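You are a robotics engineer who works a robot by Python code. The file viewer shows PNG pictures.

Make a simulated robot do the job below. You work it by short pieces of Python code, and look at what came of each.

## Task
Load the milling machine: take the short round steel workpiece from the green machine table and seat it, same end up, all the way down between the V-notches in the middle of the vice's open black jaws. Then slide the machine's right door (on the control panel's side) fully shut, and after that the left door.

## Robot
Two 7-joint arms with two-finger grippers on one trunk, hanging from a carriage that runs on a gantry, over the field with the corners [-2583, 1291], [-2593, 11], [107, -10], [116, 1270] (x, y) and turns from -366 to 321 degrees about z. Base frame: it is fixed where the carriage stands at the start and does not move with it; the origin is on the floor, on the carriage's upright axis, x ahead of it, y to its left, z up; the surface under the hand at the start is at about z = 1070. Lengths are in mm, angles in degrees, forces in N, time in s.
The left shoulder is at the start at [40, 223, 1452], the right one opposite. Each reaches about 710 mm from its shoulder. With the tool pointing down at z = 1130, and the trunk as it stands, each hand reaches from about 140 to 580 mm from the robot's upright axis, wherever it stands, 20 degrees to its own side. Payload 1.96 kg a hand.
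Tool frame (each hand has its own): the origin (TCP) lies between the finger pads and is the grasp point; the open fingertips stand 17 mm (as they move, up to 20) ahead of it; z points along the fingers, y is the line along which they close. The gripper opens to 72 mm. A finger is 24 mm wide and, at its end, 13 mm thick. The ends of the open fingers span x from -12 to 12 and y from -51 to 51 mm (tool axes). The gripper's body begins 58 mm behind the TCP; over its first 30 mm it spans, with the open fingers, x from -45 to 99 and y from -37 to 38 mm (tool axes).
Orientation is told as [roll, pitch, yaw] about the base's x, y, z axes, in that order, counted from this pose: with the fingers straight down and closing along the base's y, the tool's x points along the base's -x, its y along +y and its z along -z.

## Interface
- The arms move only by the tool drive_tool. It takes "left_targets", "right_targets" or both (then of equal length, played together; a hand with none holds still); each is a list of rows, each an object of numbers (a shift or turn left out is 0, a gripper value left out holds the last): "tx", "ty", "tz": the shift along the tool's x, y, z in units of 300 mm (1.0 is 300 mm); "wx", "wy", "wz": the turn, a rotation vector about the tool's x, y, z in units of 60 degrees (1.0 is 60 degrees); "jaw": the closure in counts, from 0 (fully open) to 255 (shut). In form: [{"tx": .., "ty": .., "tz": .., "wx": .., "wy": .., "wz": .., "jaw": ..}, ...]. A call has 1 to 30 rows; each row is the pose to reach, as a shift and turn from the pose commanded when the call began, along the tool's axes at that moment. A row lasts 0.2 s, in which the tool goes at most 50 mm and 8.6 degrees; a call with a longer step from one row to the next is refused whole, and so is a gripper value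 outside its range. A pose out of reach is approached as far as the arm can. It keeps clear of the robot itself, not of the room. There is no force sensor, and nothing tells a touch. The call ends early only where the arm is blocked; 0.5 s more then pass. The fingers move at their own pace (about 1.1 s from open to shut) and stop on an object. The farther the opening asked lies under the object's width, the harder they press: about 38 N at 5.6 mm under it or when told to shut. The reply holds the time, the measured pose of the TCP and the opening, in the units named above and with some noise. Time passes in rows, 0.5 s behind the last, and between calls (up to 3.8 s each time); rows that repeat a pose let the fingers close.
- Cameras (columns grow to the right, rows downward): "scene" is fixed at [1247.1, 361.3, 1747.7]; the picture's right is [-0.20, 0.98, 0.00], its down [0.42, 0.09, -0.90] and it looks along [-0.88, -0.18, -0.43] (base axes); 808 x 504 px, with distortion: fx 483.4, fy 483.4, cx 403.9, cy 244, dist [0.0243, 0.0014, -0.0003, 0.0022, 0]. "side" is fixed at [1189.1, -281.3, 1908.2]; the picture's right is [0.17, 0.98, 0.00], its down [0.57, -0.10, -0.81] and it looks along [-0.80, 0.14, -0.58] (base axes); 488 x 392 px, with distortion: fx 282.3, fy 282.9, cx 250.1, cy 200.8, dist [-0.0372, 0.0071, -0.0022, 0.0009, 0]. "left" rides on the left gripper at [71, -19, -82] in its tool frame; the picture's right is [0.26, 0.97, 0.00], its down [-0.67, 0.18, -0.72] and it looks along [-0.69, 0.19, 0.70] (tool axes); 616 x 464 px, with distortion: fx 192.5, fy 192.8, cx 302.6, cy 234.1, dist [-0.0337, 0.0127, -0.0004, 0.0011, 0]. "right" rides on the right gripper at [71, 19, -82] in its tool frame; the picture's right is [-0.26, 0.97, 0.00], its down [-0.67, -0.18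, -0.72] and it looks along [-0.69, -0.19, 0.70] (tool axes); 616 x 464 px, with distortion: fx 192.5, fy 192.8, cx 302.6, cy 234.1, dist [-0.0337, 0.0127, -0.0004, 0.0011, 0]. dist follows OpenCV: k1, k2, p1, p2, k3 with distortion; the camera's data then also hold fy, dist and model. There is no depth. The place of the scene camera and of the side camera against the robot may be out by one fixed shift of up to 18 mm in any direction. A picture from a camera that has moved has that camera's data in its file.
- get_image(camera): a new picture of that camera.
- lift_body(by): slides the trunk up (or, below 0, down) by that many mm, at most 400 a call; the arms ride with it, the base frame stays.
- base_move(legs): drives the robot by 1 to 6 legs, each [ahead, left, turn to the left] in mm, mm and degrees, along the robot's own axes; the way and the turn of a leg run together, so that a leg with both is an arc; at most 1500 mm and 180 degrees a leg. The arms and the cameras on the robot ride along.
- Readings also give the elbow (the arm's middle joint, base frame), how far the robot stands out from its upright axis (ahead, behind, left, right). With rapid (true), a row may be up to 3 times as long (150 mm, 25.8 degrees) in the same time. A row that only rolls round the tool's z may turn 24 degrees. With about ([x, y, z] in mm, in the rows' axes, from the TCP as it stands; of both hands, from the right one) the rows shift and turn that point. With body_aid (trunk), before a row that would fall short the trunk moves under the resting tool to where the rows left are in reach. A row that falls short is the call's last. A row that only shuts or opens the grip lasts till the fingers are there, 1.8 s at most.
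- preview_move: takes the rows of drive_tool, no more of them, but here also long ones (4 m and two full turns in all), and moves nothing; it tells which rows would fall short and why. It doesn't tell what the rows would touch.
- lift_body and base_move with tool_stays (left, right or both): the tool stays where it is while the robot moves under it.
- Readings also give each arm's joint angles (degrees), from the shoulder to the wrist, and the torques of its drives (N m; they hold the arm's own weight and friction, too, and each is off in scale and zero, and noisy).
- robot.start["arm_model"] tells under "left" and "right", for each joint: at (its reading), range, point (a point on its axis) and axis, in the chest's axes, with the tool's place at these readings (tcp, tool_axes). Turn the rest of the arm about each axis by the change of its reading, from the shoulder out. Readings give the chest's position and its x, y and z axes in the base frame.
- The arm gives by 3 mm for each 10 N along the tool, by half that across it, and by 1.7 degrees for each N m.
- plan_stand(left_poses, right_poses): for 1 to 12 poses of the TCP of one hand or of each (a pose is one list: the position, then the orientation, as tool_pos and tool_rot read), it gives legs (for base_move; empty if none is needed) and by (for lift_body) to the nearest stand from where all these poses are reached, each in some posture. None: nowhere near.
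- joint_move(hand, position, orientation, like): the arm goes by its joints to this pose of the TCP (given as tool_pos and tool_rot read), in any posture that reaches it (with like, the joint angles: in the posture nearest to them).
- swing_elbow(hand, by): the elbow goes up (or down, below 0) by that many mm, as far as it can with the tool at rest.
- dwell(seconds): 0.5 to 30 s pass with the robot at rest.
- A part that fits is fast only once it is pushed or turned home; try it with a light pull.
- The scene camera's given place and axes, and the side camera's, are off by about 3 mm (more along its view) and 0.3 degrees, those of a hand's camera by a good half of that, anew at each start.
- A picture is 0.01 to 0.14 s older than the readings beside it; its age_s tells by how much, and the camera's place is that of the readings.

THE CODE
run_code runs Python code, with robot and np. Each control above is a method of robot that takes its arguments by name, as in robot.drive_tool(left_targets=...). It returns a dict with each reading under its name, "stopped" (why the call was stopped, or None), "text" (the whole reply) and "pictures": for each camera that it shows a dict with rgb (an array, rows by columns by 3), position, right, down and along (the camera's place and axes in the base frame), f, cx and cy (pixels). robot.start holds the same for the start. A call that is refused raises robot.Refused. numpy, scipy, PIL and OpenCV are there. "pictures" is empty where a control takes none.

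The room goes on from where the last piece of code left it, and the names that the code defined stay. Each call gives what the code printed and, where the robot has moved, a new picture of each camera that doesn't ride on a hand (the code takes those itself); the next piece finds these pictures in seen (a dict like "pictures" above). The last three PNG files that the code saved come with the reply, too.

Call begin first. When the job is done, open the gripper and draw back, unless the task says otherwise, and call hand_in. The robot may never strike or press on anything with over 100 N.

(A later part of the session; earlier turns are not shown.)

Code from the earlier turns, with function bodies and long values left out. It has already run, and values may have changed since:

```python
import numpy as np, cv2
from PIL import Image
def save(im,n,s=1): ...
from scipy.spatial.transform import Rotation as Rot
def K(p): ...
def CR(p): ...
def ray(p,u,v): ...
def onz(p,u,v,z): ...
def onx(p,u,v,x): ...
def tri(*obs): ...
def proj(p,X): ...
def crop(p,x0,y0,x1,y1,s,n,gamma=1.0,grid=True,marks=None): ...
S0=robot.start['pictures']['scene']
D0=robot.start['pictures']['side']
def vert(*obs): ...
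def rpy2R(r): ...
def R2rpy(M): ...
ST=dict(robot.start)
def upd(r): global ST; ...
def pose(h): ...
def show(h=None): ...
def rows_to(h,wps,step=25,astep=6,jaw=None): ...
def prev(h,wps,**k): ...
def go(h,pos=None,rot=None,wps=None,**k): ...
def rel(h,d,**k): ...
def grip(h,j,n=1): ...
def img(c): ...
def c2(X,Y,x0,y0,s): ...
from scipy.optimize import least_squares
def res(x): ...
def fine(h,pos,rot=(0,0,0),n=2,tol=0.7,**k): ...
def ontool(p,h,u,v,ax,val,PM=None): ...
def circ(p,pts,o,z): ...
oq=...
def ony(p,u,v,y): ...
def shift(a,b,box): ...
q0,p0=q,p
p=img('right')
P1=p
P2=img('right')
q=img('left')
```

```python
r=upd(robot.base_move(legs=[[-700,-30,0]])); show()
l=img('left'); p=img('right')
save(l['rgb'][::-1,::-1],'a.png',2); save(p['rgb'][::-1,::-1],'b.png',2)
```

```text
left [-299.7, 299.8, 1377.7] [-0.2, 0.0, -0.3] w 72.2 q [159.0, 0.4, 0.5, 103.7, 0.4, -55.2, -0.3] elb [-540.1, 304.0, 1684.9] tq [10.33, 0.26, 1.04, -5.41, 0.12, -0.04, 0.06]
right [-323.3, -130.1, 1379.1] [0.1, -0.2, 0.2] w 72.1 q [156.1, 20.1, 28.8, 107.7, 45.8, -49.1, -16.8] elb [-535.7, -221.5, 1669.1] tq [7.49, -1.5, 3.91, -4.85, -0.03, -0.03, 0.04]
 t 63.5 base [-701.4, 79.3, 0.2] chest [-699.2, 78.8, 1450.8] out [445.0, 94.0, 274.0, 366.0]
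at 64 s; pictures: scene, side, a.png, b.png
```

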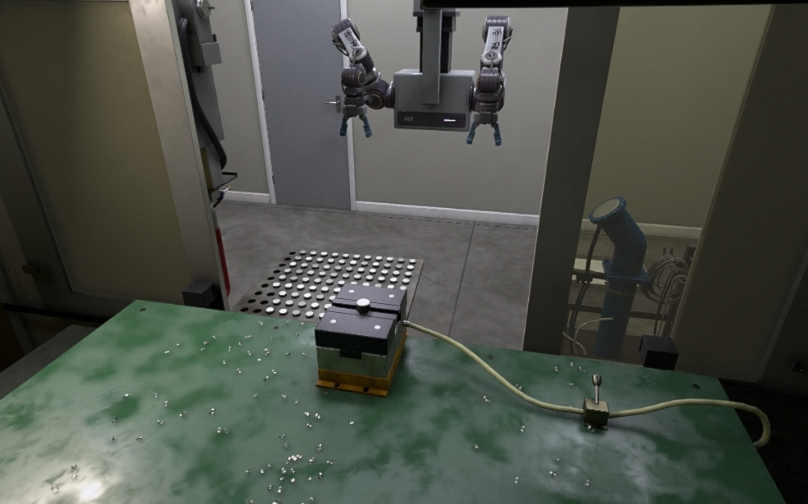

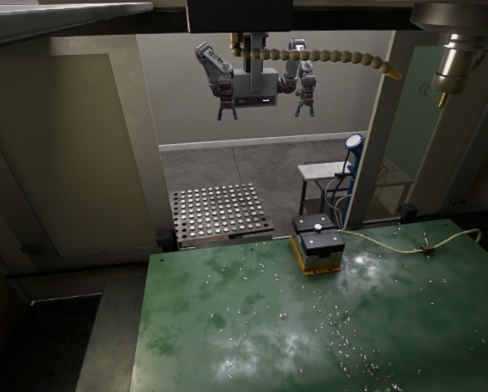

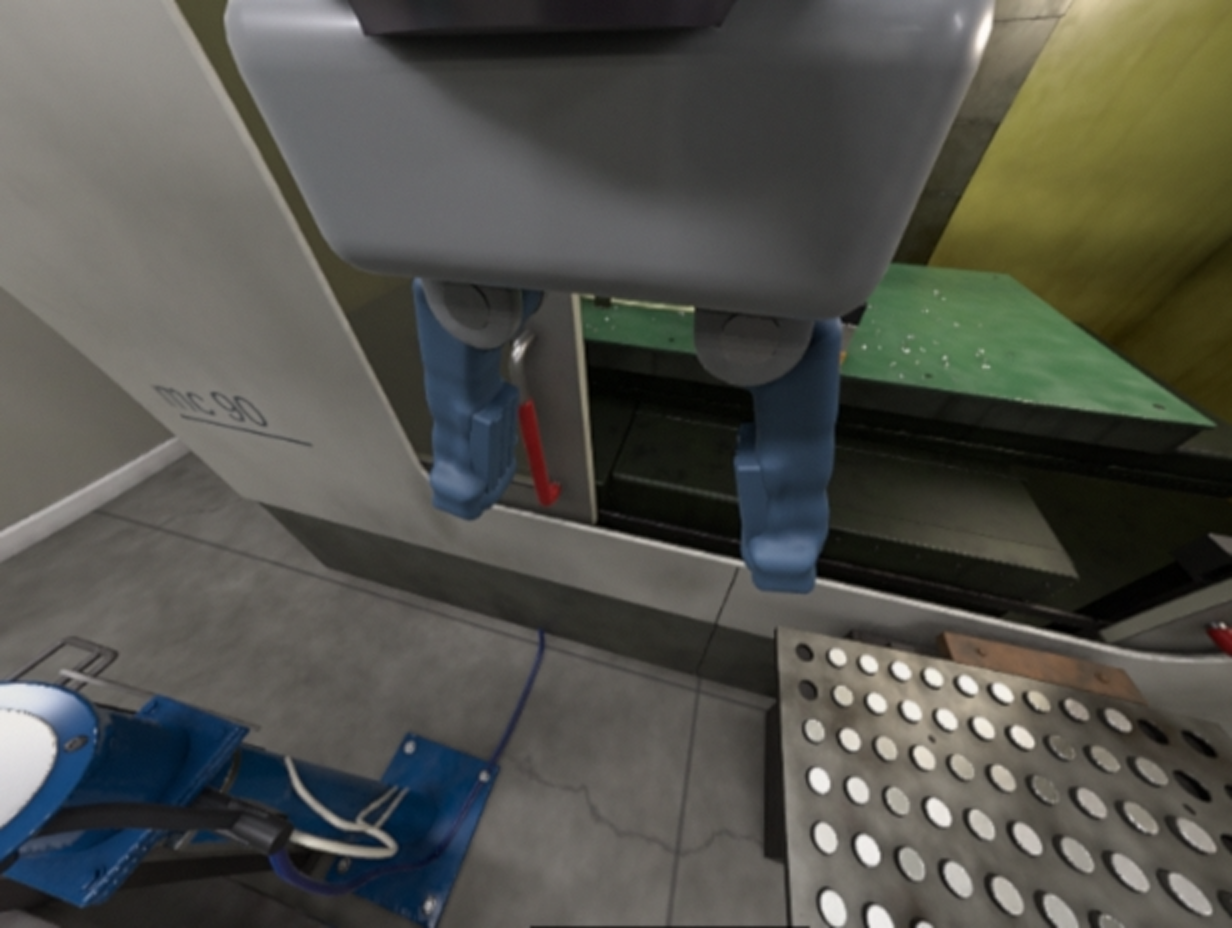

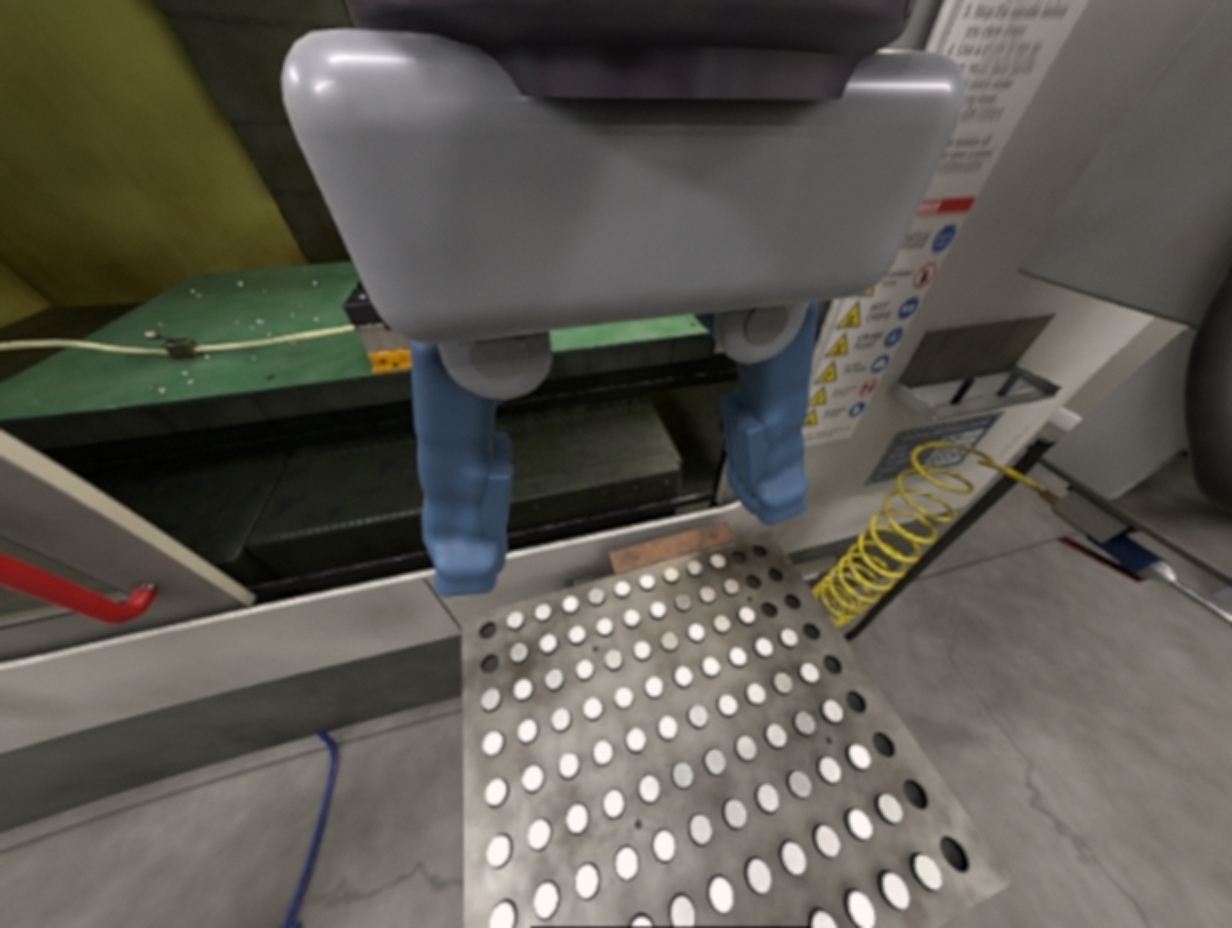

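```python
def view(p,yaw,pitch,f=500,w=1200,h=900,n=None,gamma=0.8,marks=None,at=None):
    if at is not None:
        d=np.array(at,float)-p['position']; yaw=np.degrees(np.arctan2(d[1],d[0])); pitch=np.degrees(np.arctan2(d[2],np.hypot(d[0],d[1])))
    y,t=np.radians([yaw,pitch]); al=np.array([np.cos(t)*np.cos(y),np.cos(t)*np.sin(y),np.sin(t)]); ri=np.array([np.sin(y),-np.cos(y),0]); dn=np.cross(al,ri)
    v=dict(position=p['position'],right=ri,down=dn,along=al,f=f,fy=f,cx=w/2,cy=h/2,dist=np.zeros(5))
    U,Vv=np.meshgrid(np.arange(w),np.arange(h)); D=al+((U-w/2)/f)[...,None]*ri+((Vv-h/2)/f)[...,None]*dn
    C=D@CR(p); ok=C[...,2]>0.05; x=C[...,0]/np.maximum(C[...,2],.05); yy=C[...,1]/np.maximum(C[...,2],.05); r2=x*x+yy*yy
    k1,k2,p1,p2,k3=p['dist']; g=1+k1*r2+k2*r2*r2
    mx=(x*g+2*p1*x*yy+p2*(r2+2*x*x))*p['f']+p['cx']; my=(yy*g+p1*(r2+2*yy*yy)+2*p2*x*yy)*p['fy']+p['cy']; mx[~ok]=-99
    im=cv2.remap(p['rgb'],mx.astype(np.float32),my.astype(np.float32),cv2.INTER_CUBIC); v['rgb']=im
    im=((im/255.)**gamma*255).astype(np.uint8)
    if marks is not None:
        for a,b in proj(v,marks):
            if abs(a)<1e4 and abs(b)<1e4: cv2.circle(im,(int(a),int(b)),3,(0,255,0),-1)
    if n: Image.fromarray(im).save(n)
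    return v
OL,OR=l,p
r=prev('right',[((-260,-180,1330),(0,-60,-30))])
r2=prev('left',[((-240,250,1330),(0,-60,-25))])
if 'every row' in r['text'] and 'every row' in r2['text']:
    go('right',(-260,-180,1330),(0,-60,-30)); go('left',(-240,250,1330),(0,-60,-25)); show()
    H1=view(img('right'),-45,-5,n='a.png'); H2=view(img('left'),-25,-5,n='b.png')
```

```text
every row is in reach
every row is in reach
left [-240.7, 250.2, 1332.4] [0.0, -60.3, -25.1] w 72.2 q [147.9, 16.8, -1.0, 127.2, -24.5, 28.1, -43.3] elb [-504.9, 378.0, 1648.1] tq [10.37, -0.77, 2.79, -2.92, -0.99, 0.72, 0.04]
right [-261.4, -181.6, 1331.1] [-0.3, -59.9, -29.7] w 72.1 q [143.1, 2.8, 25.1, 128.7, 59.8, 26.6, 47.6] elb [-486.3, -145.2, 1646.6] tq [8.14, 0.8, 2.06, -3.16, 1.41, 0.53, 0.07]
 t 69.3 base [-701.8, 79.3, 0.2] chest [-699.7, 78.8, 1450.8] out [499.0, 94.0, 356.0, 315.0]
at 69 s; pictures: scene, side, a.png, b.png
```

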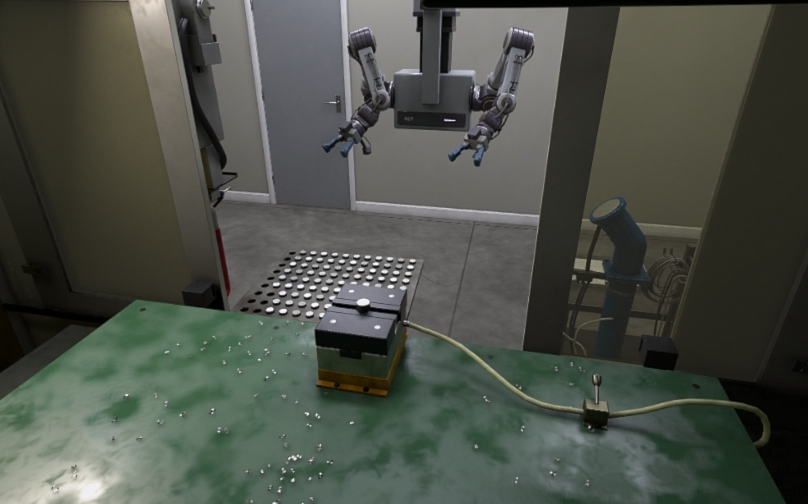

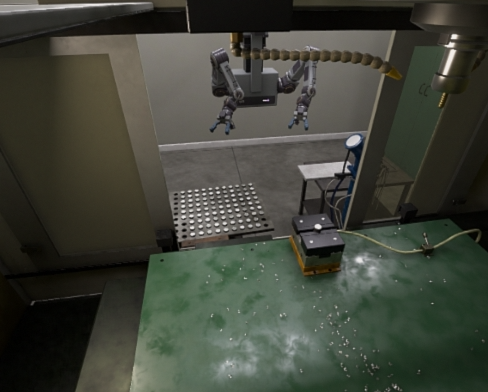

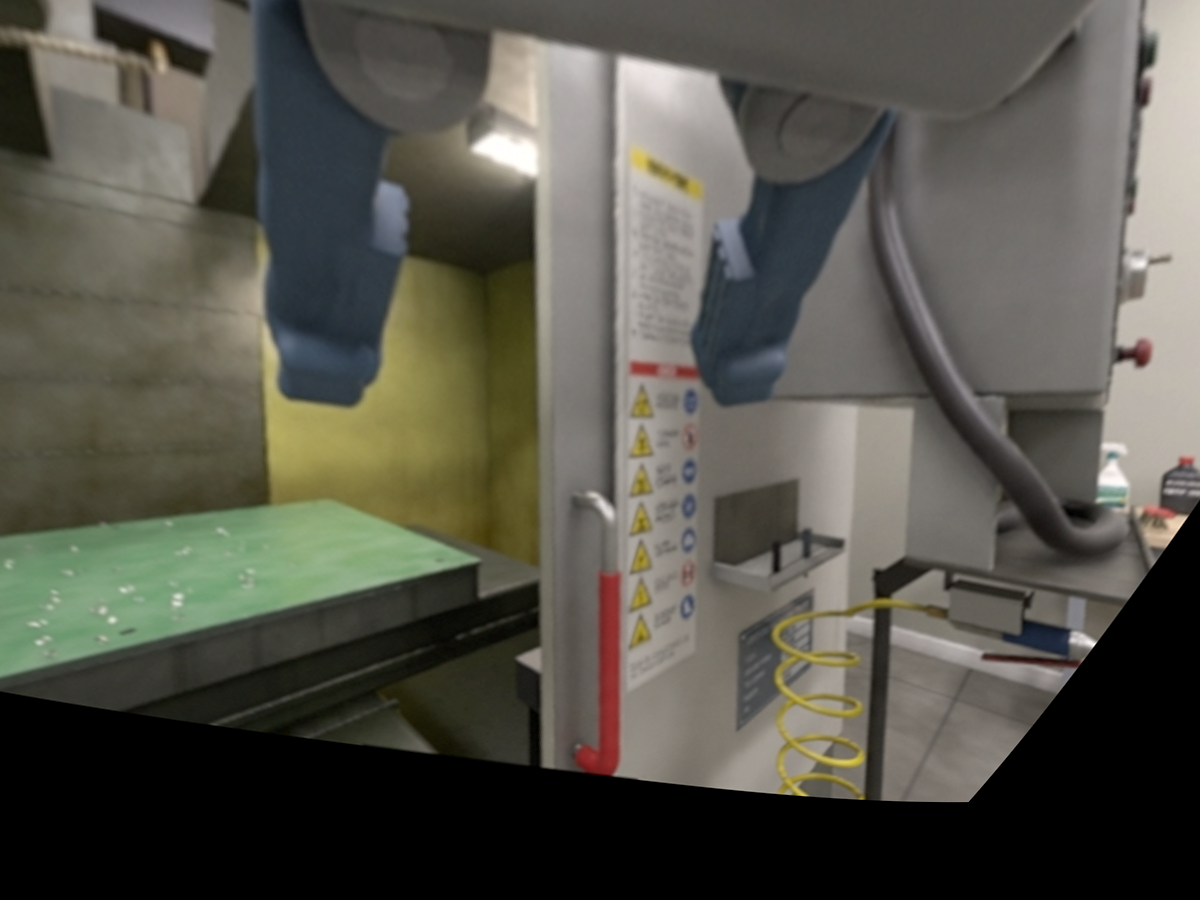

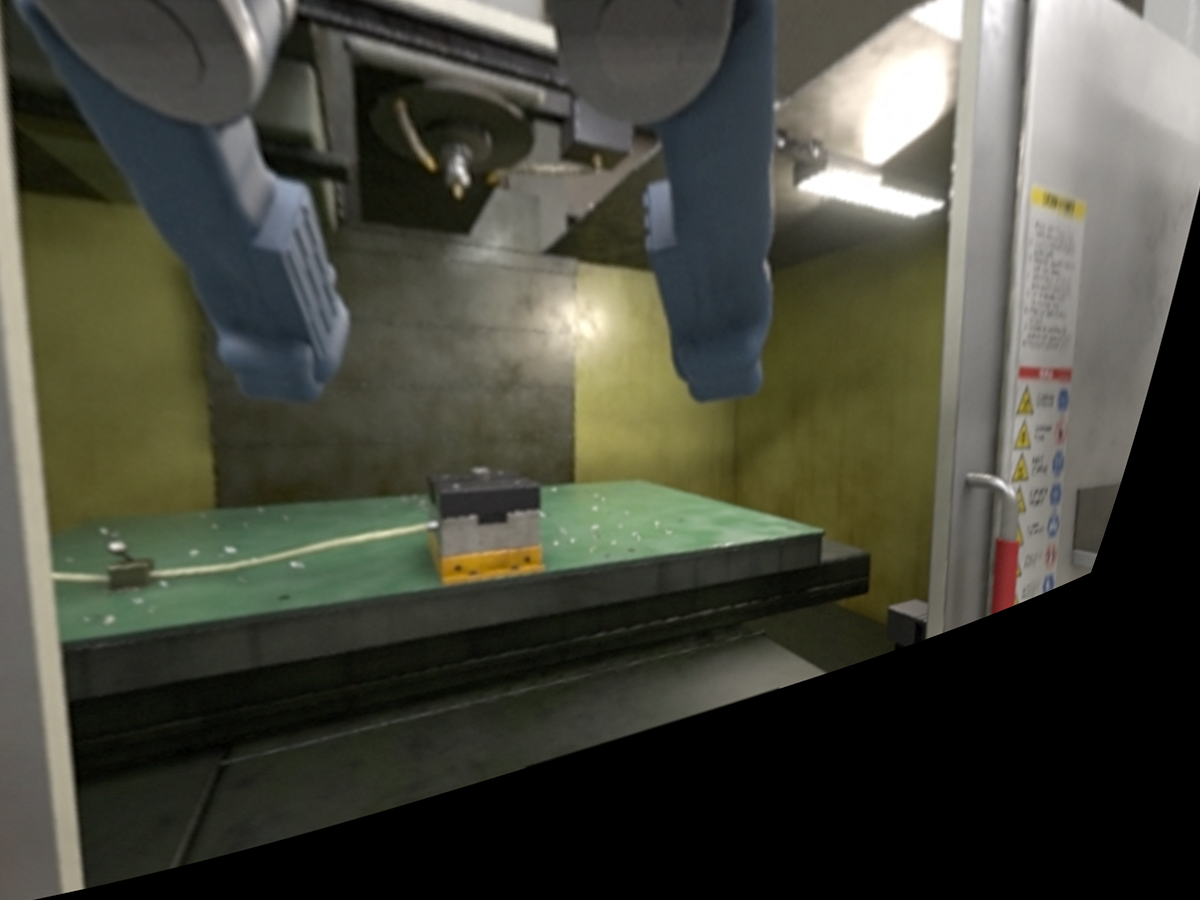

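```python
print('red top',tri((H1,609,574),(H2,1007,541)),tri((H1,609,574),(H2,1007,541),(S0,217,228)))
print('root top',tri((H1,578,499),(H2,970,480)))
print('label red corner',tri((H1,629,362),(H2,1018,368)),tri((H1,630,148),(H2,1032,186)))
print('door edge',vert((H1,553,560),(H2,950,520)),'inner',vert((H1,539,560),(H2,935,520)),'frame edge',vert((H1,616,400),(H2,1005,400)))
print('handle bottom',onx(H1,605,770,20),onx(H1,580,755,65))
FR=lambda X,Y:(615-(X/2-.25),463-(Y/2-.25))
print('panel corner rear',tri((H1,780,398),(OR,*FR(1020,271))))
print('air gun',tri((H1,1040,637),(OR,*FR(1130,552))),'post',tri((H1,880,575),(OR,*FR(1045,445))), 'coil',tri((H1,778,632),(OR,*FR(915,455))))
print('shelf',tri((H1,845,542),(OR,*FR(1058,388))),tri((H1,715,570),(OR,*FR(895,390))))
print('left handle red top',onx(OL,*FR(526,403),20),'bot',onx(OL,*FR(548,500),20), tri((OL,*FR(550,500)),(OR,*FR(115,615))))
```

```text
red top (array([  13.7, -481.2, 1133.7]), [0.9, 0.9]) (array([  16.3, -486.8, 1134.7]), [4.0, 1.4, 5.4])
root top (array([  64. , -483.4, 1207.4]), [1.3, 1.3])
label red corner (array([  49.8, -552.4, 1362.7]), [2.0, 2.0]) (array([  55. , -560.7, 1608.2]), [4.4, 4.4])
door edge [  68.8 -450.9] inner [  84.8 -444.2] frame edge [  53.8 -534.4]
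handle bottom [  20.  -482.3  908.7] [  65.  -486.2  900.8]
panel corner rear (array([ -87.2, -645.8, 1319.6]), [3.5, 3.5])
air gun (array([-319.2, -707.7, 1098. ]), [2.7, 2.7]) post (array([-157.8, -811.7, 1091.4]), [3.4, 3.4]) coil (array([ -81.2, -688. , 1030.9]), [3.3, 3.3])
shelf (array([  -32.7, -1044.8,  1066.2]), [0.4, 0.4]) (array([  38.4, -733.1, 1070.9]), [2.4, 2.4])
left handle red top [  20.   526.8 1137. ] bot [ 20.  524.1 925.3] (array([  9.9, 514.1, 939.8]), [0.3, 0.3])
at 69 s; pictures: none, as the robot has not moved
```

```python
go('left',(-420,290,1340),(0,-10,0)); 
go('right',(-300,-200,1270),(0,-80,0)); show()
r=upd(robot.lift_body(by=-100)); 
r=upd(robot.base_move(legs=[[215,-60,0]])); show()
wp=[((-90,-482,1090),(0,-80,0)),((14,-482,1090),(0,-80,0)),((16,-150,1090),(0,-80,0))]
prev('right',wp);
```

```text
left [-420.3, 289.5, 1337.6] [-0.2, -9.7, 0.0] w 72.2 q [168.8, 34.7, 32.3, 143.6, 45.3, -26.2, 1.2] elb [-594.1, 438.6, 1666.3] tq [6.84, -1.55, 3.75, -3.66, 0.1, 0.13, 0.05]
right [-284.8, -192.4, 1290.8] [3.9, -72.2, -15.1] w 72.1 q [117.1, -21.5, 0.5, 137.0, 83.3, 64.4, 103.6] elb [-433.1, -47.0, 1534.7] tq [7.87, 0.89, -1.83, 0.04, 1.65, -0.2, 0.14]
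 t 73.4 base [-701.8, 79.3, 0.2] chest [-700.0, 79.8, 1450.6] out [444.0, 94.0, 430.0, 326.0]
left [-207.3, 227.1, 1239.4] [-0.2, -9.7, -0.1] w 72.2 q [168.6, 34.7, 32.3, 143.7, 45.3, -26.0, 1.3] elb [-380.8, 376.6, 1566.0] tq [6.37, -1.73, 3.89, -3.82, 0.08, 0.21, 0.06]
right [-72.5, -254.3, 1191.3] [3.6, -72.4, -15.1] w 72.1 q [116.8, -21.9, 0.3, 136.8, 83.3, 64.1, 103.8] elb [-220.0, -109.8, 1435.0] tq [8.1, 1.11, -1.48, 0.02, 1.47, -0.1, 0.01]
 t 77.2 base [-486.2, 17.2, -0.2] chest [-487.1, 18.7, 1351.9] out [444.0, 94.0, 430.0, 325.0]
right hand would fall short: row 1, 2, 3, 4, 5, 6, 7, 8, 9, 10, 11, 12 (row 1: joint 2, 5 at its end (1 is at the shoulder); short by 13.0 mm and 1.0 degrees; another posture of the arm reaches the last pose; with body_aid the robot looks for a place from which the rows are in reach)
at 77 s; pictures: scene, side
```

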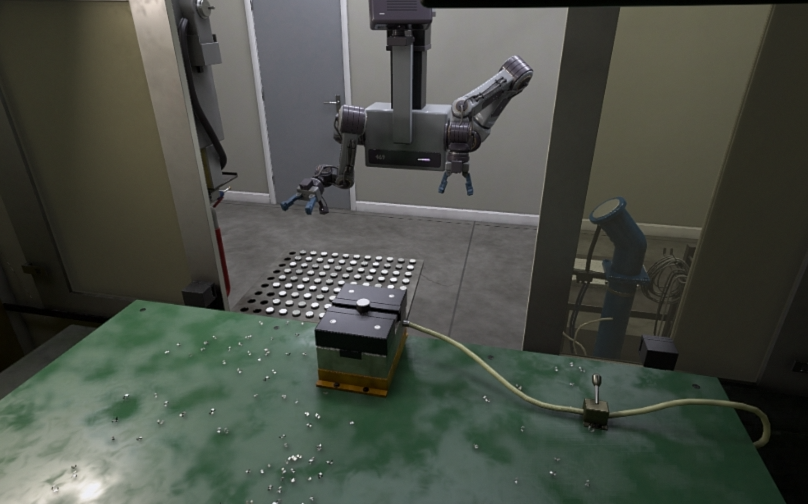

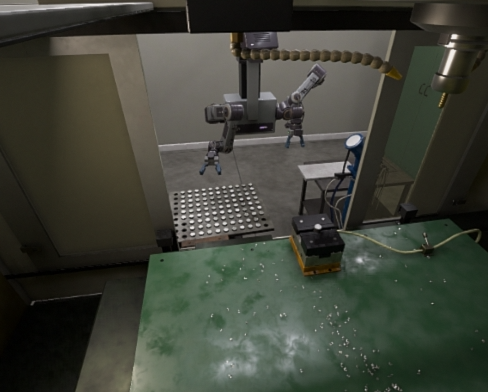

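```python
AM=robot.start['arm_model']
def fk(h,q):
    m=AM[h]; Rr=np.eye(3); t=np.zeros(3); pts=[];axs=[]
    for i in range(7):
        a=np.array(m['axis'][i]); a=a/np.linalg.norm(a); c=np.array(m['point'][i])
        pts.append(Rr@c+t); axs.append(Rr@a)
        Ri=Rot.from_rotvec(a*np.radians(q[i]-m['at'][i])).as_matrix()
        t=t+Rr@(c-Ri@c); Rr=Rr@Ri
    return Rr@np.array(m['tcp'])+t, Rr@np.array(m['tool_axes']).T, np.array(pts), np.array(axs)
def ik(h,P,M,chest,q0,w=0.02,qref=None):
    lo,hi=np.array(AM[h]['range']).T; mid=(lo+hi)/2
    def f(q):
        p,Mm,_,_=fk(h,q)
        reg=w*((q-mid)/(hi-lo)*2)**3*30 if qref is None else w*(q-qref)
        return np.r_[p+chest-P,np.degrees(Rot.from_matrix(Mm.T@M).as_rotvec())*3,reg]
    s=least_squares(f,np.clip(q0,lo+1,hi-1),bounds=(lo+.5,hi-.5)); return s.x,np.linalg.norm(s.fun[:6])
ch=np.array(ST['chest position']); print(fk('right',ST['right_joint angles'])[0]+ch)
rng=np.random.default_rng(0); lo,hi=np.array(AM['right']['range']).T
for P in [(-90,-482,1090),(14,-482,1090),(15,-300,1090),(16,-150,1090)]:
    sols=[]
    for k in range(8):
        q_,e=ik('right',np.array(P),rpy2R((0,-80,0)),ch,rng.uniform(lo,hi))
        if e<2 and not any(np.abs(q_-s).max()<8 for s in sols): sols.append(q_); print(P,q_,round(e,1),'elbow',fk('right',q_)[2][3]+ch)
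```

```text
[ -72.  -252.2 1190.3]
(-90, -482, 1090) [ 76.7   9.  -48.6  92.7  16.8 102.1  65.6] 0.0 elbow [-204.  -265.4 1275.7]
(-90, -482, 1090) [ 52.7  85.8  63.5  87.6 -53.8   2.3 -90. ] 0.0 elbow [-419.7 -462.1 1315.4]
(-90, -482, 1090) [ 139.7  105.3   -3.6   91.2  -32.9   -6.7 -104. ] 0.0 elbow [-471.6 -454.9 1280.1]
(14, -482, 1090) [ 64.3  69.2  60.3  66.3 -43.    3.  -78.9] 0.0 elbow [-349.6 -439.2 1289.6]
(14, -482, 1090) [ 81.5  17.9 -53.3  65.1 -47.   73.7   8.7] 0.0 elbow [-211.1 -305.4 1299.9]
(15, -300, 1090) [ 97.6   3.9 -27.9  95.6 -54.1  75.8 -27.4] 0.0 elbow [-187.  -234.4 1362. ]
(15, -300, 1090) [  67.4   60.5   58.4   96.5  -48.9   33.1 -102.6] 0.0 elbow [-315.4 -419.3 1281.2]
(16, -150, 1090) [ 96.8  13.6  14.2 100.  -41.3  77.1 -58.4] 0.0 elbow [-190.8 -258.7 1355.2]
at 77 s; pictures: none, as the robot has not moved
```

```python
r=upd(robot.base_move(legs=[[-250,0,0]])); ch=np.array(ST['chest position'])
T=np.array([ch[0]+400,-330,1100.])
q_,e=ik('right',T,rpy2R((0,-80,0)),ch,np.array([60,70,60,100,-50,20,-100.]),qref=np.array([60,70,60,100,-50,20,-100.])); print(T,q_,e,fk('right',q_)[2][3]+ch)
qa=np.array(ST['right_joint angles'])
for s in np.linspace(0,1,7): f=fk('right',qa+(q_-qa)*s); print(f[0]+ch,f[2][3]+ch)
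try:
    r=upd(robot.joint_move(hand='right',position=[float(x) for x in T],orientation=[0,-80,0],like=[float(x) for x in q_])); show()
except robot.Refused as ex: print('refused',ex)
```

```text
[-332.1 -330.  1100. ] [  56.7   77.4   57.8  115.4  -63.3   24.5 -118. ] 0.007507597095954747 [-633.7 -452.4 1296.6]
[-317.  -251.4 1191.1] [-463.8 -105.9 1436.9]
[-396.  -261.  1050.3] [-436.2 -174.2 1401.3]
[-479.  -196.8  962.9] [-433.4 -244.8 1357.1]
[-499.  -112.   945.4] [-457.  -312.7 1315.1]
[-440.8  -87.2  973.1] [-503.8 -372.9 1286. ]
[-359.7 -169.1 1022. ] [-566.3 -420.8 1278.4]
[-332.1 -330.  1100. ] [-633.7 -452.4 1296.6]
left [-453.2, 228.0, 1238.5] [-0.2, -9.7, -0.2] w 72.2 q [168.6, 34.8, 32.3, 143.7, 45.3, -25.9, 1.3] elb [-623.4, 377.2, 1566.2] tq [6.17, -2.37, 3.9, -3.8, 0.09, 0.2, 0.08]
right [-333.9, -330.3, 1100.1] [-0.5, -80.0, 0.3] w 72.1 q [63.0, 76.0, 50.7, 114.9, -64.5, 25.7, -117.2] elb [-630.8, -452.0, 1298.6] tq [4.76, 3.6, 5.79, 1.6, -2.15, -0.22, 0.02]
 t 83.0 base [-735.3, 17.1, -0.3] chest [-733.7, 19.1, 1353.4] out [424.0, 94.0, 430.0, 538.0]
at 83 s; pictures: scene, side
```

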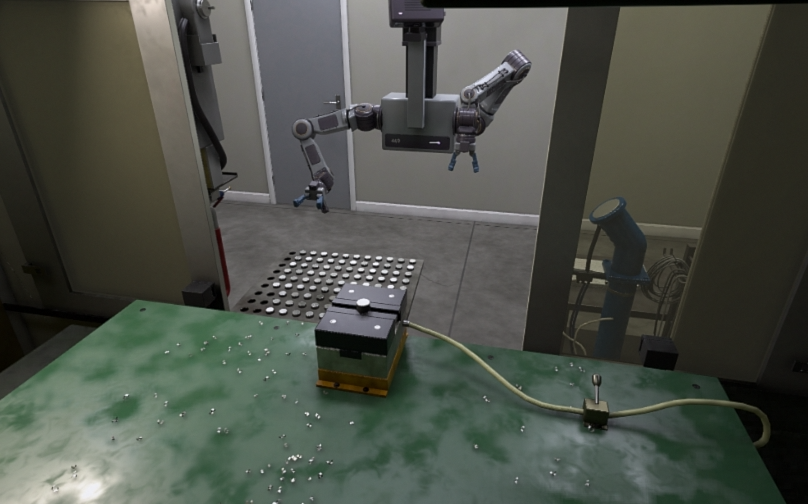

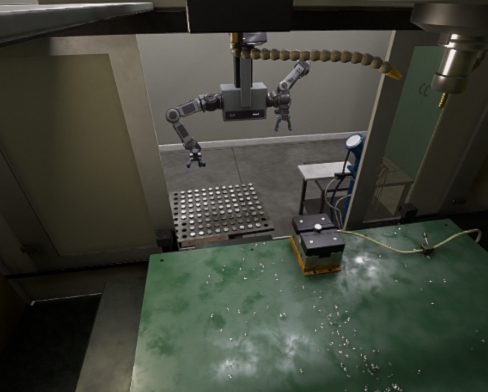

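```python
p=img('right'); H3=view(p,-35,10,n='a.png',f=450)
print(H1['position'],onz(H1,1108,393,1320),onz(H1,780,398,1320))
print('hose',tri((H1,1085,545),(S0,223,166)), 'tray',tri((H1,1135,510),(S0,236,174)))
```

```text
[-343.7 -110.8 1309.3] [-346.5 -690.1 1320. ] [ -46.9 -738.8 1320. ]
hose (array([-343.3, -663.1, 1210.6]), [12.0, 12.0]) tray (array([-359. , -624.3, 1213.8]), [23.1, 23.1])
at 83 s; pictures: a.png
```

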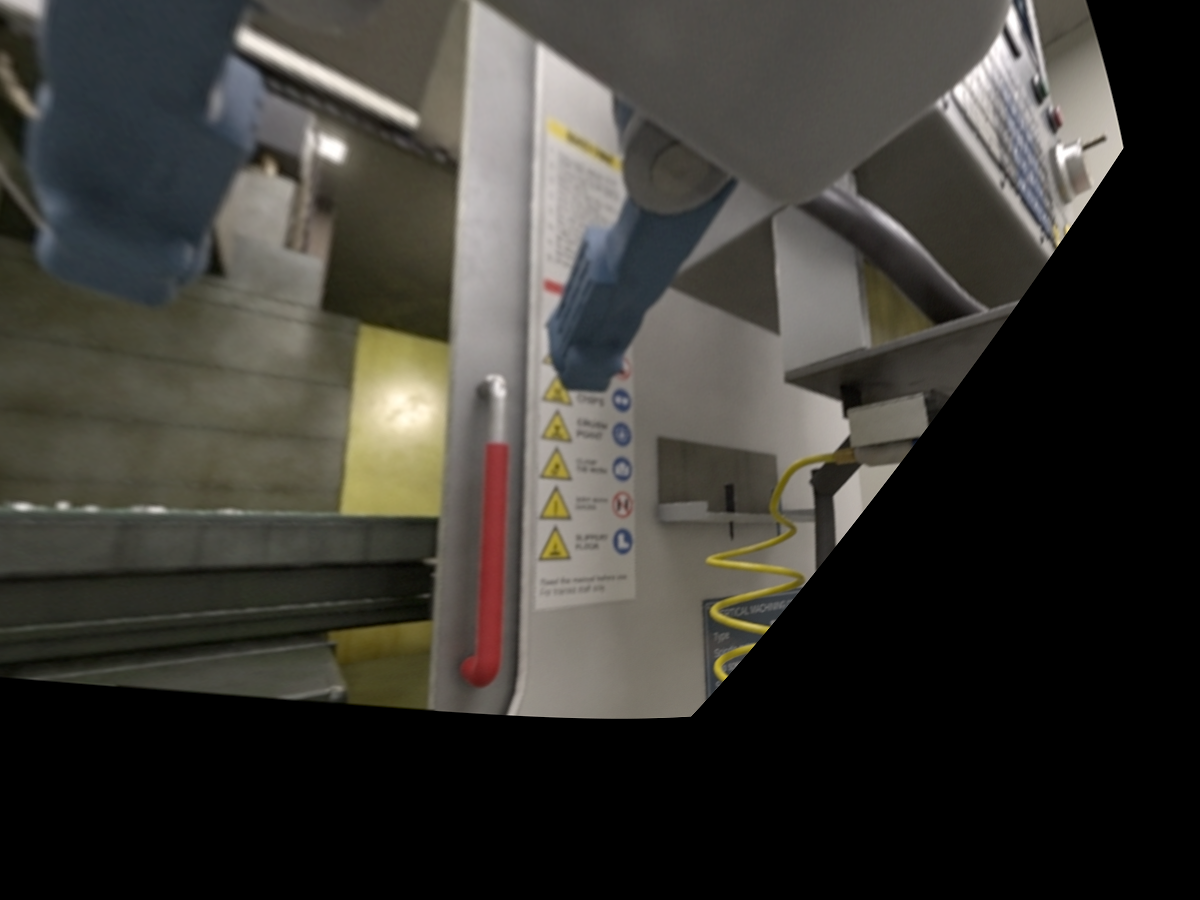

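```python
print('red top',tri((H1,609,574),(H2,1007,541),(H3,497,444)))
print('panel front corner',tri((H1,1108,393),(H3,940,103)),'tray corner',tri((H1,905,560),(H3,785,377)))
r=upd(robot.base_move(legs=[[240,0,0]])); show()
wp=[((-90,-482,1080),(0,-80,0)),((14,-482,1080),(0,-80,0)),((16,-150,1080),(0,-80,0))]
r=prev('right',wp)
if 'every row' in r['text']:
    go('right',*wp[0]); show('right'); H4=view(img('right'),0,10,n='a.png',f=500,marks=[[14,-482,1134],[14,-482,1080]])
```

```text
red top (array([  16.3, -486.3, 1132.8]), [2.2, 0.6, 1.8])
panel front corner (array([-347. , -635. , 1319.2]), [0.8, 0.8]) tray corner (array([-223.8, -633.9, 1167.2]), [1.2, 1.2])
left [-212.6, 228.5, 1238.2] [-0.3, -9.6, 0.0] w 72.2 q [168.6, 34.7, 32.3, 143.7, 45.3, -25.9, 1.3] elb [-386.9, 379.1, 1565.1] tq [6.46, -1.7, 3.79, -3.83, 0.1, 0.19, 0.06]
right [-90.2, -329.6, 1100.2] [0.0, -80.0, 0.0] w 72.1 q [63.0, 76.0, 50.7, 114.9, -64.6, 25.7, -117.2] elb [-386.0, -454.4, 1299.8] tq [5.22, 3.9, 5.63, 1.77, -2.05, -0.31, 0.09]
 t 85.0 base [-491.9, 21.0, -0.0] chest [-492.7, 18.6, 1353.4] out [424.0, 94.0, 430.0, 538.0]
every row is in reach
right [-89.4, -480.5, 1079.9] [0.2, -80.0, -0.1] w 72.1 q [64.4, 81.4, 47.3, 83.3, -57.8, 4.6, -86.6] elb [-409.7, -459.3, 1309.1] tq [5.03, 5.57, 5.57, -1.27, -2.35, 0.13, 0.1]
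 t 87.0 base [-493.0, 21.5, -0.1] chest [-492.2, 18.7, 1353.4] out [424.0, 94.0, 430.0, 551.0]
at 87 s; pictures: scene, side, a.png
```

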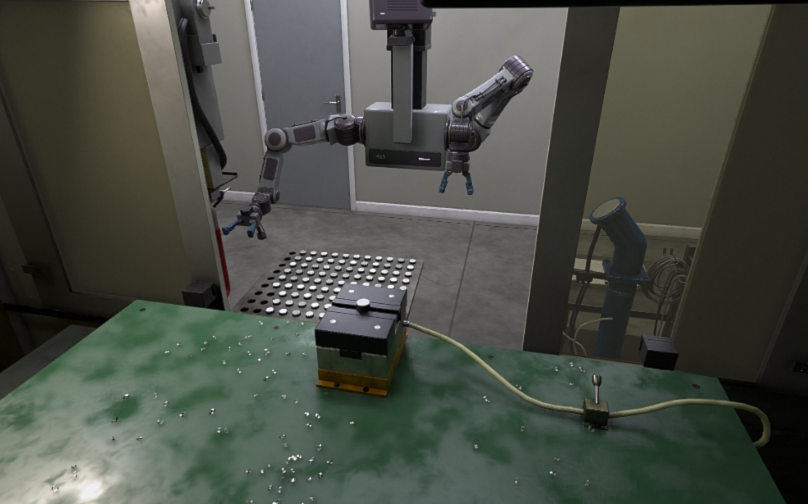

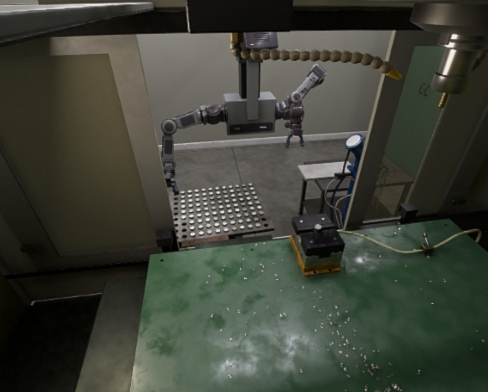

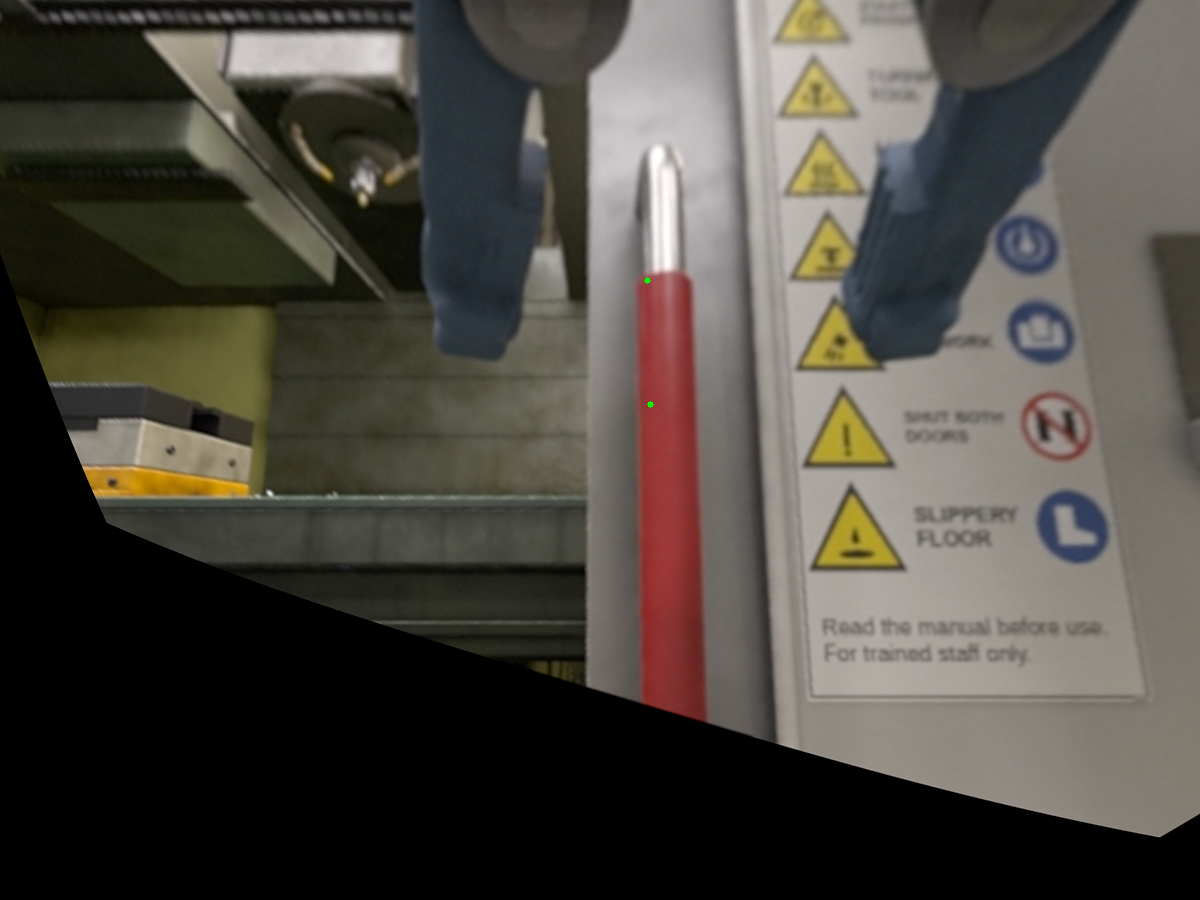

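```python
X,e=tri((H1,609,574),(H2,1007,541),(H3,497,444),(H4,665,278)); print(X,e, 'dia',onx(H4,638,300,X[0]),onx(H4,694,300,X[0]))
print('door edge',vert((H1,553,560),(H2,950,520),(H3,447,450),(H4,587,400)))
HX=np.array([X[0]+1,X[1]-1,1080.]); print(HX)
go('right',HX-[50,0,0],(0,-80,0),step=15); go('right',HX,(0,-80,0),step=10); show('right')
p=img('right'); save(p['rgb'][::-1,::-1],'a.png',2)
```

```text
[  16.1 -487.3 1133.4] [3.3, 0.8, 0.6, 3.3] dia [  16.1 -477.9 1126.2] [  16.1 -501.7 1126.2]
door edge [  71.4 -453.8]
[  17.1 -488.3 1080. ]
right [17.0, -487.9, 1078.9] [-0.1, -80.0, 0.0] w 72.1 q [65.7, 63.6, 51.8, 57.4, -47.2, 4.4, -71.1] elb [-333.9, -427.4, 1281.7] tq [8.16, 4.49, 5.56, -2.68, -2.21, 0.37, 0.08]
 t 89.7 base [-493.0, 21.5, -0.1] chest [-492.2, 18.7, 1353.4] out [530.0, 94.0, 430.0, 560.0]
at 90 s; pictures: scene, side, a.png
```

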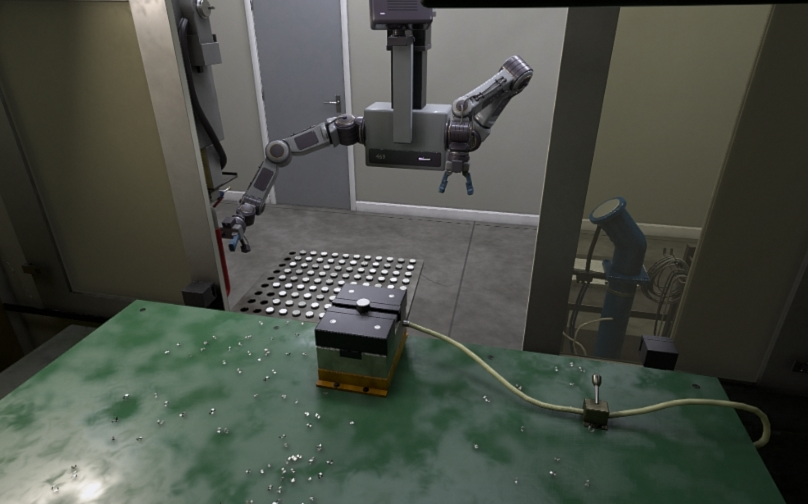

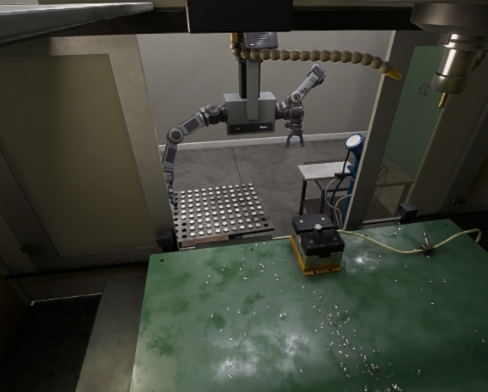

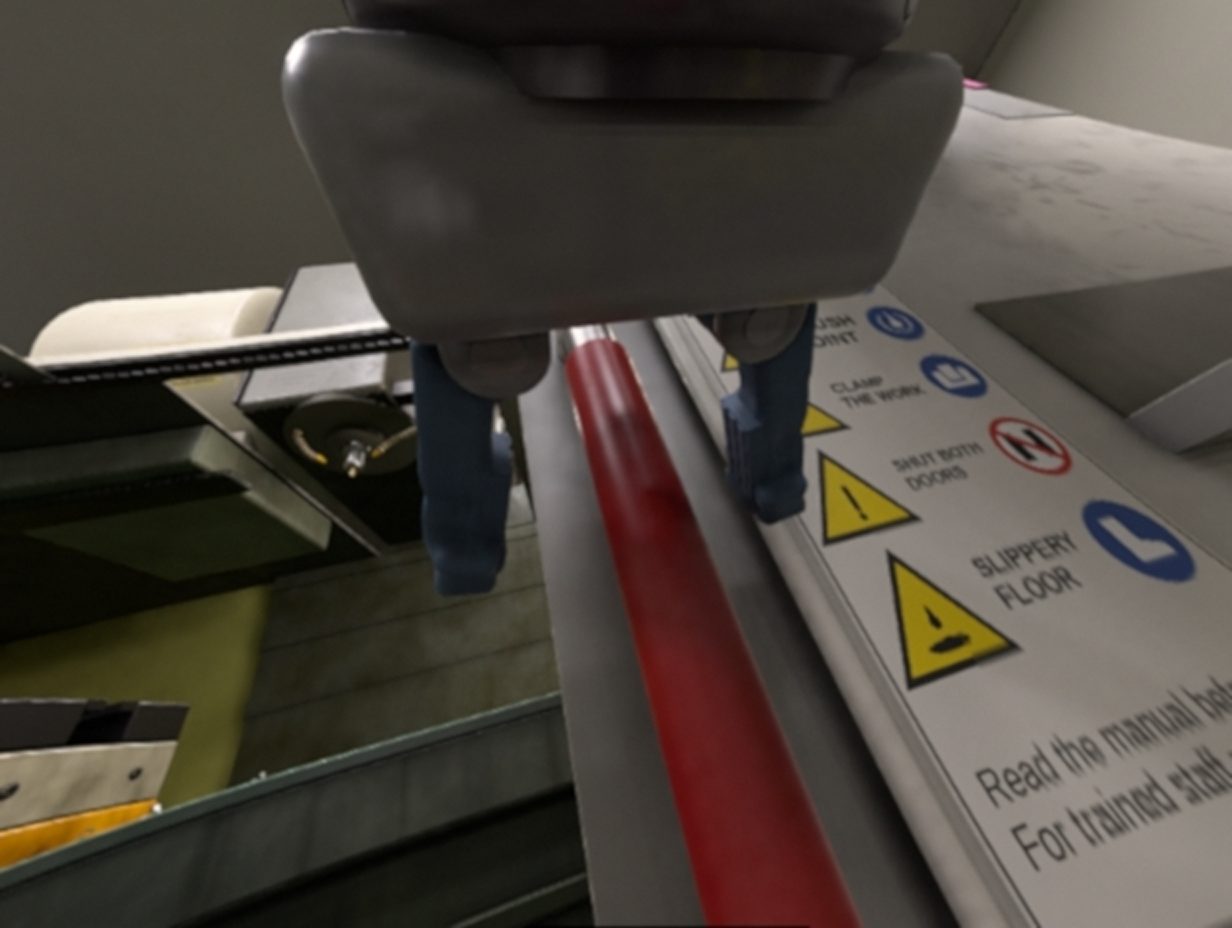

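```python
def bar(p,l,r,D=23.5):
    az=[np.arctan2(*ray(p,*uv)[1][[1,0]]) for uv in (l,r)]; a=np.mean(az); h=abs(az[0]-az[1])/2
    return p['position'][:2]+D/2/np.sin(h)*np.array([np.cos(a),np.sin(a)])
b=np.mean([bar(p,FR(628,600),FR(728,600)),bar(p,FR(676,800),FR(812,800))],0); print(b, bar(p,FR(628,600),FR(728,600)))
print(tri((H1,609,574),(H2,1007,541),(H3,497,444),(H4,665,278),(p,*FR(597,350))))
dy=float(np.clip(b[1]-1.5-pose('right')[0][1],-7,3)); print(dy)
rel('right',(2,dy,0),step=5); grip('right',255); show('right')
rel('right',(0.2,30,0),step=6); show('right')
p=img('right'); save(p['rgb'][::-1,::-1],'a.png',2)
```

```text
[  19.4 -490.3] [  22.2 -491. ]
(array([  15.8, -488. , 1133.5]), [4.0, 1.4, 0.5, 2.6, 2.9])
-3.8690419450442732
right [20.1, -490.5, 1077.5] [0.2, -79.9, -0.2] w 19.1 q [64.8, 62.6, 52.1, 54.8, -47.2, 3.6, -69.5] elb [-332.8, -427.4, 1278.5] tq [7.57, 6.78, 4.97, -3.72, -2.17, 0.3, 0.24]
 t 92.2 base [-493.0, 21.5, -0.1] chest [-493.2, 17.8, 1352.6] out [534.0, 94.0, 430.0, 563.0]
right [18.7, -466.7, 1078.5] [-0.9, -79.8, 0.6] w 19.1 q [66.5, 64.8, 54.2, 64.5, -44.9, 7.4, -76.7] elb [-341.2, -431.7, 1282.7] tq [9.66, 0.97, 7.52, 1.55, -4.68, -1.18, -0.02]
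 t 93.9 base [-493.0, 21.6, -0.1] chest [-491.9, 18.0, 1352.7] out [534.0, 94.0, 430.0, 541.0]
at 94 s; pictures: scene, side, a.png
```

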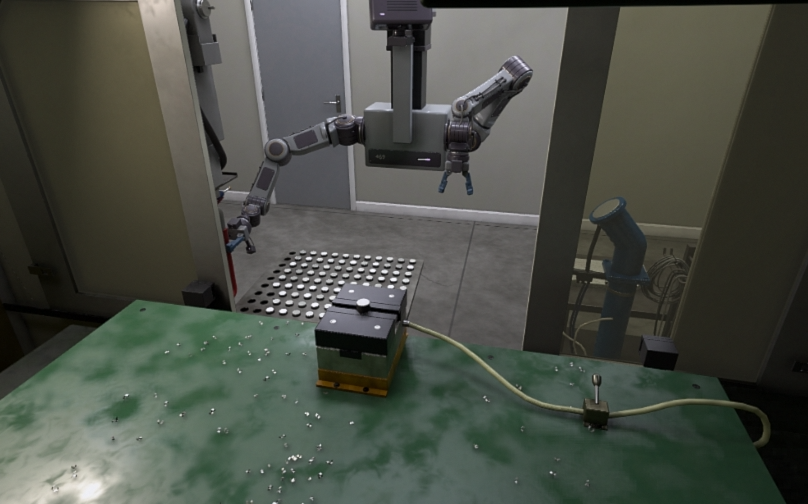

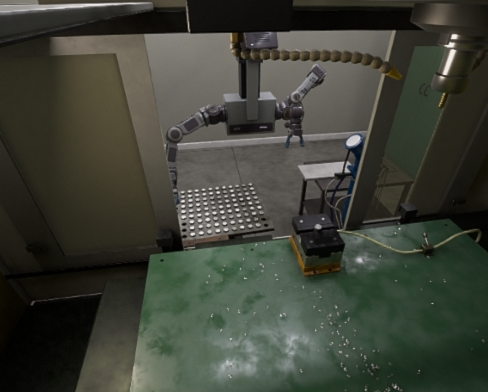

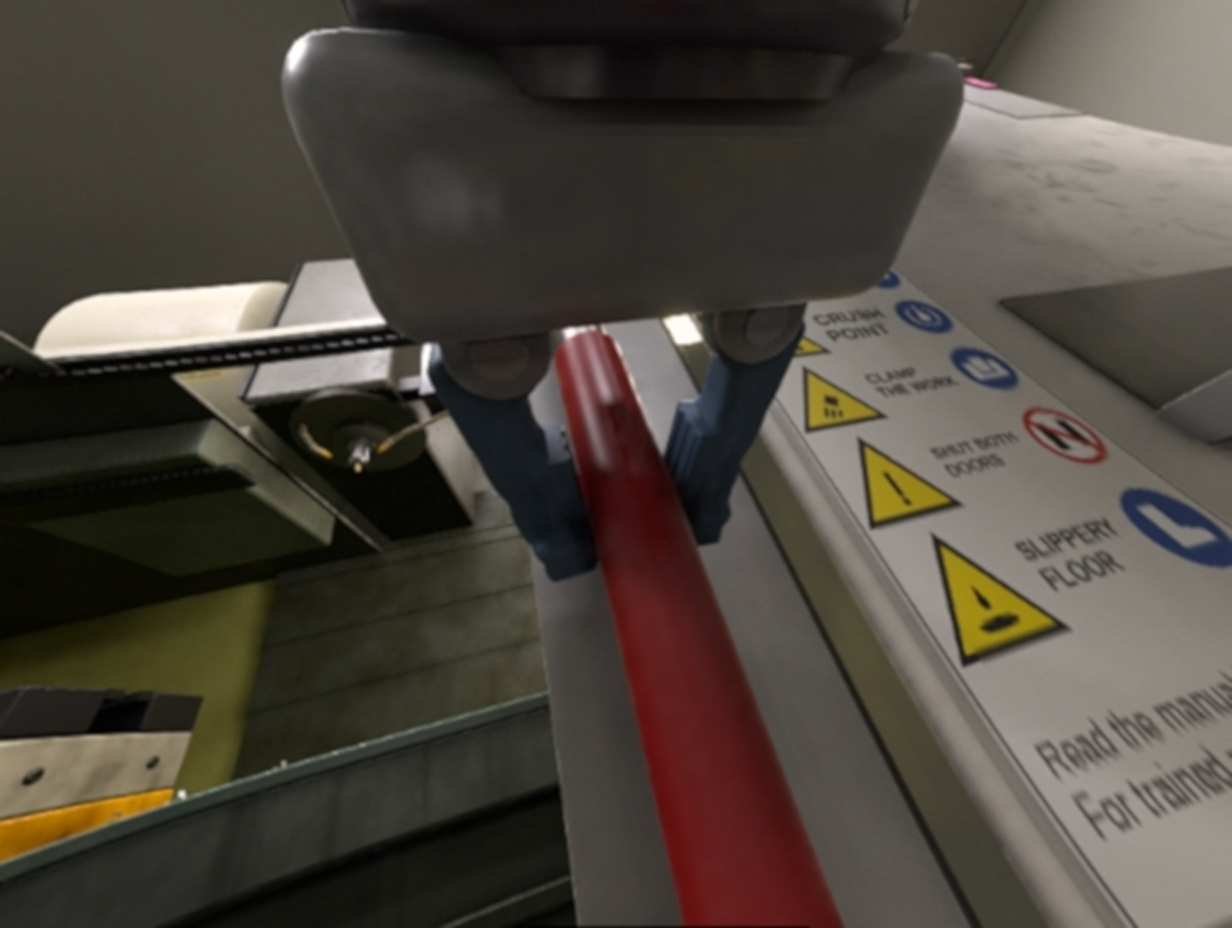

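```python
def slide(h,d,Mn,step=12,preview=False):
    d=np.array(d,float); n=int(max(1,np.ceil(np.linalg.norm(d)/step))); assert n<=30
    rows=[]
    for i in range(1,n+1):
        t=Mn.T@(d*i/n)/300; rows.append(dict(tx=float(t[0]),ty=float(t[1]),tz=float(t[2])))
    if preview: return robot.preview_move(**{h+'_targets':rows})['text']
    return upd(robot.drive_tool(**{h+'_targets':rows}))
MH=rpy2R((0,-80,0))
print(slide('right',(2,290,0),MH,preview=True))
r=slide('right',(1,140,0),MH); show('right')
if not r['stopped']:
    r=slide('right',(1,150,0),MH); show('right')
p=img('right'); save(p['rgb'][::-1,::-1],'a.png',2)
```

```text
every row is in reach
right [20.3, -328.4, 1078.6] [-2.8, -79.9, 1.7] w 19.1 q [69.1, 59.2, 54.4, 89.2, -47.7, 30.6, -95.9] elb [-317.0, -416.3, 1283.7] tq [8.75, -2.55, 8.18, 3.93, -3.01, -1.7, 0.1]
 t 96.8 base [-493.0, 21.6, -0.1] chest [-492.1, 17.9, 1352.7] out [536.0, 94.0, 430.0, 505.0]
right [20.4, -179.1, 1078.3] [-2.8, -79.9, 1.8] w 19.1 q [65.7, 38.2, 56.7, 92.6, -58.8, 51.9, -111.5] elb [-258.4, -347.1, 1250.2] tq [10.7, -6.11, 8.61, 5.12, -2.23, -2.1, 0.03]
 t 99.9 base [-493.0, 21.6, -0.1] chest [-492.1, 17.7, 1353.2] out [536.0, 94.0, 429.0, 441.0]
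at 100 s; pictures: scene, side, a.png
```

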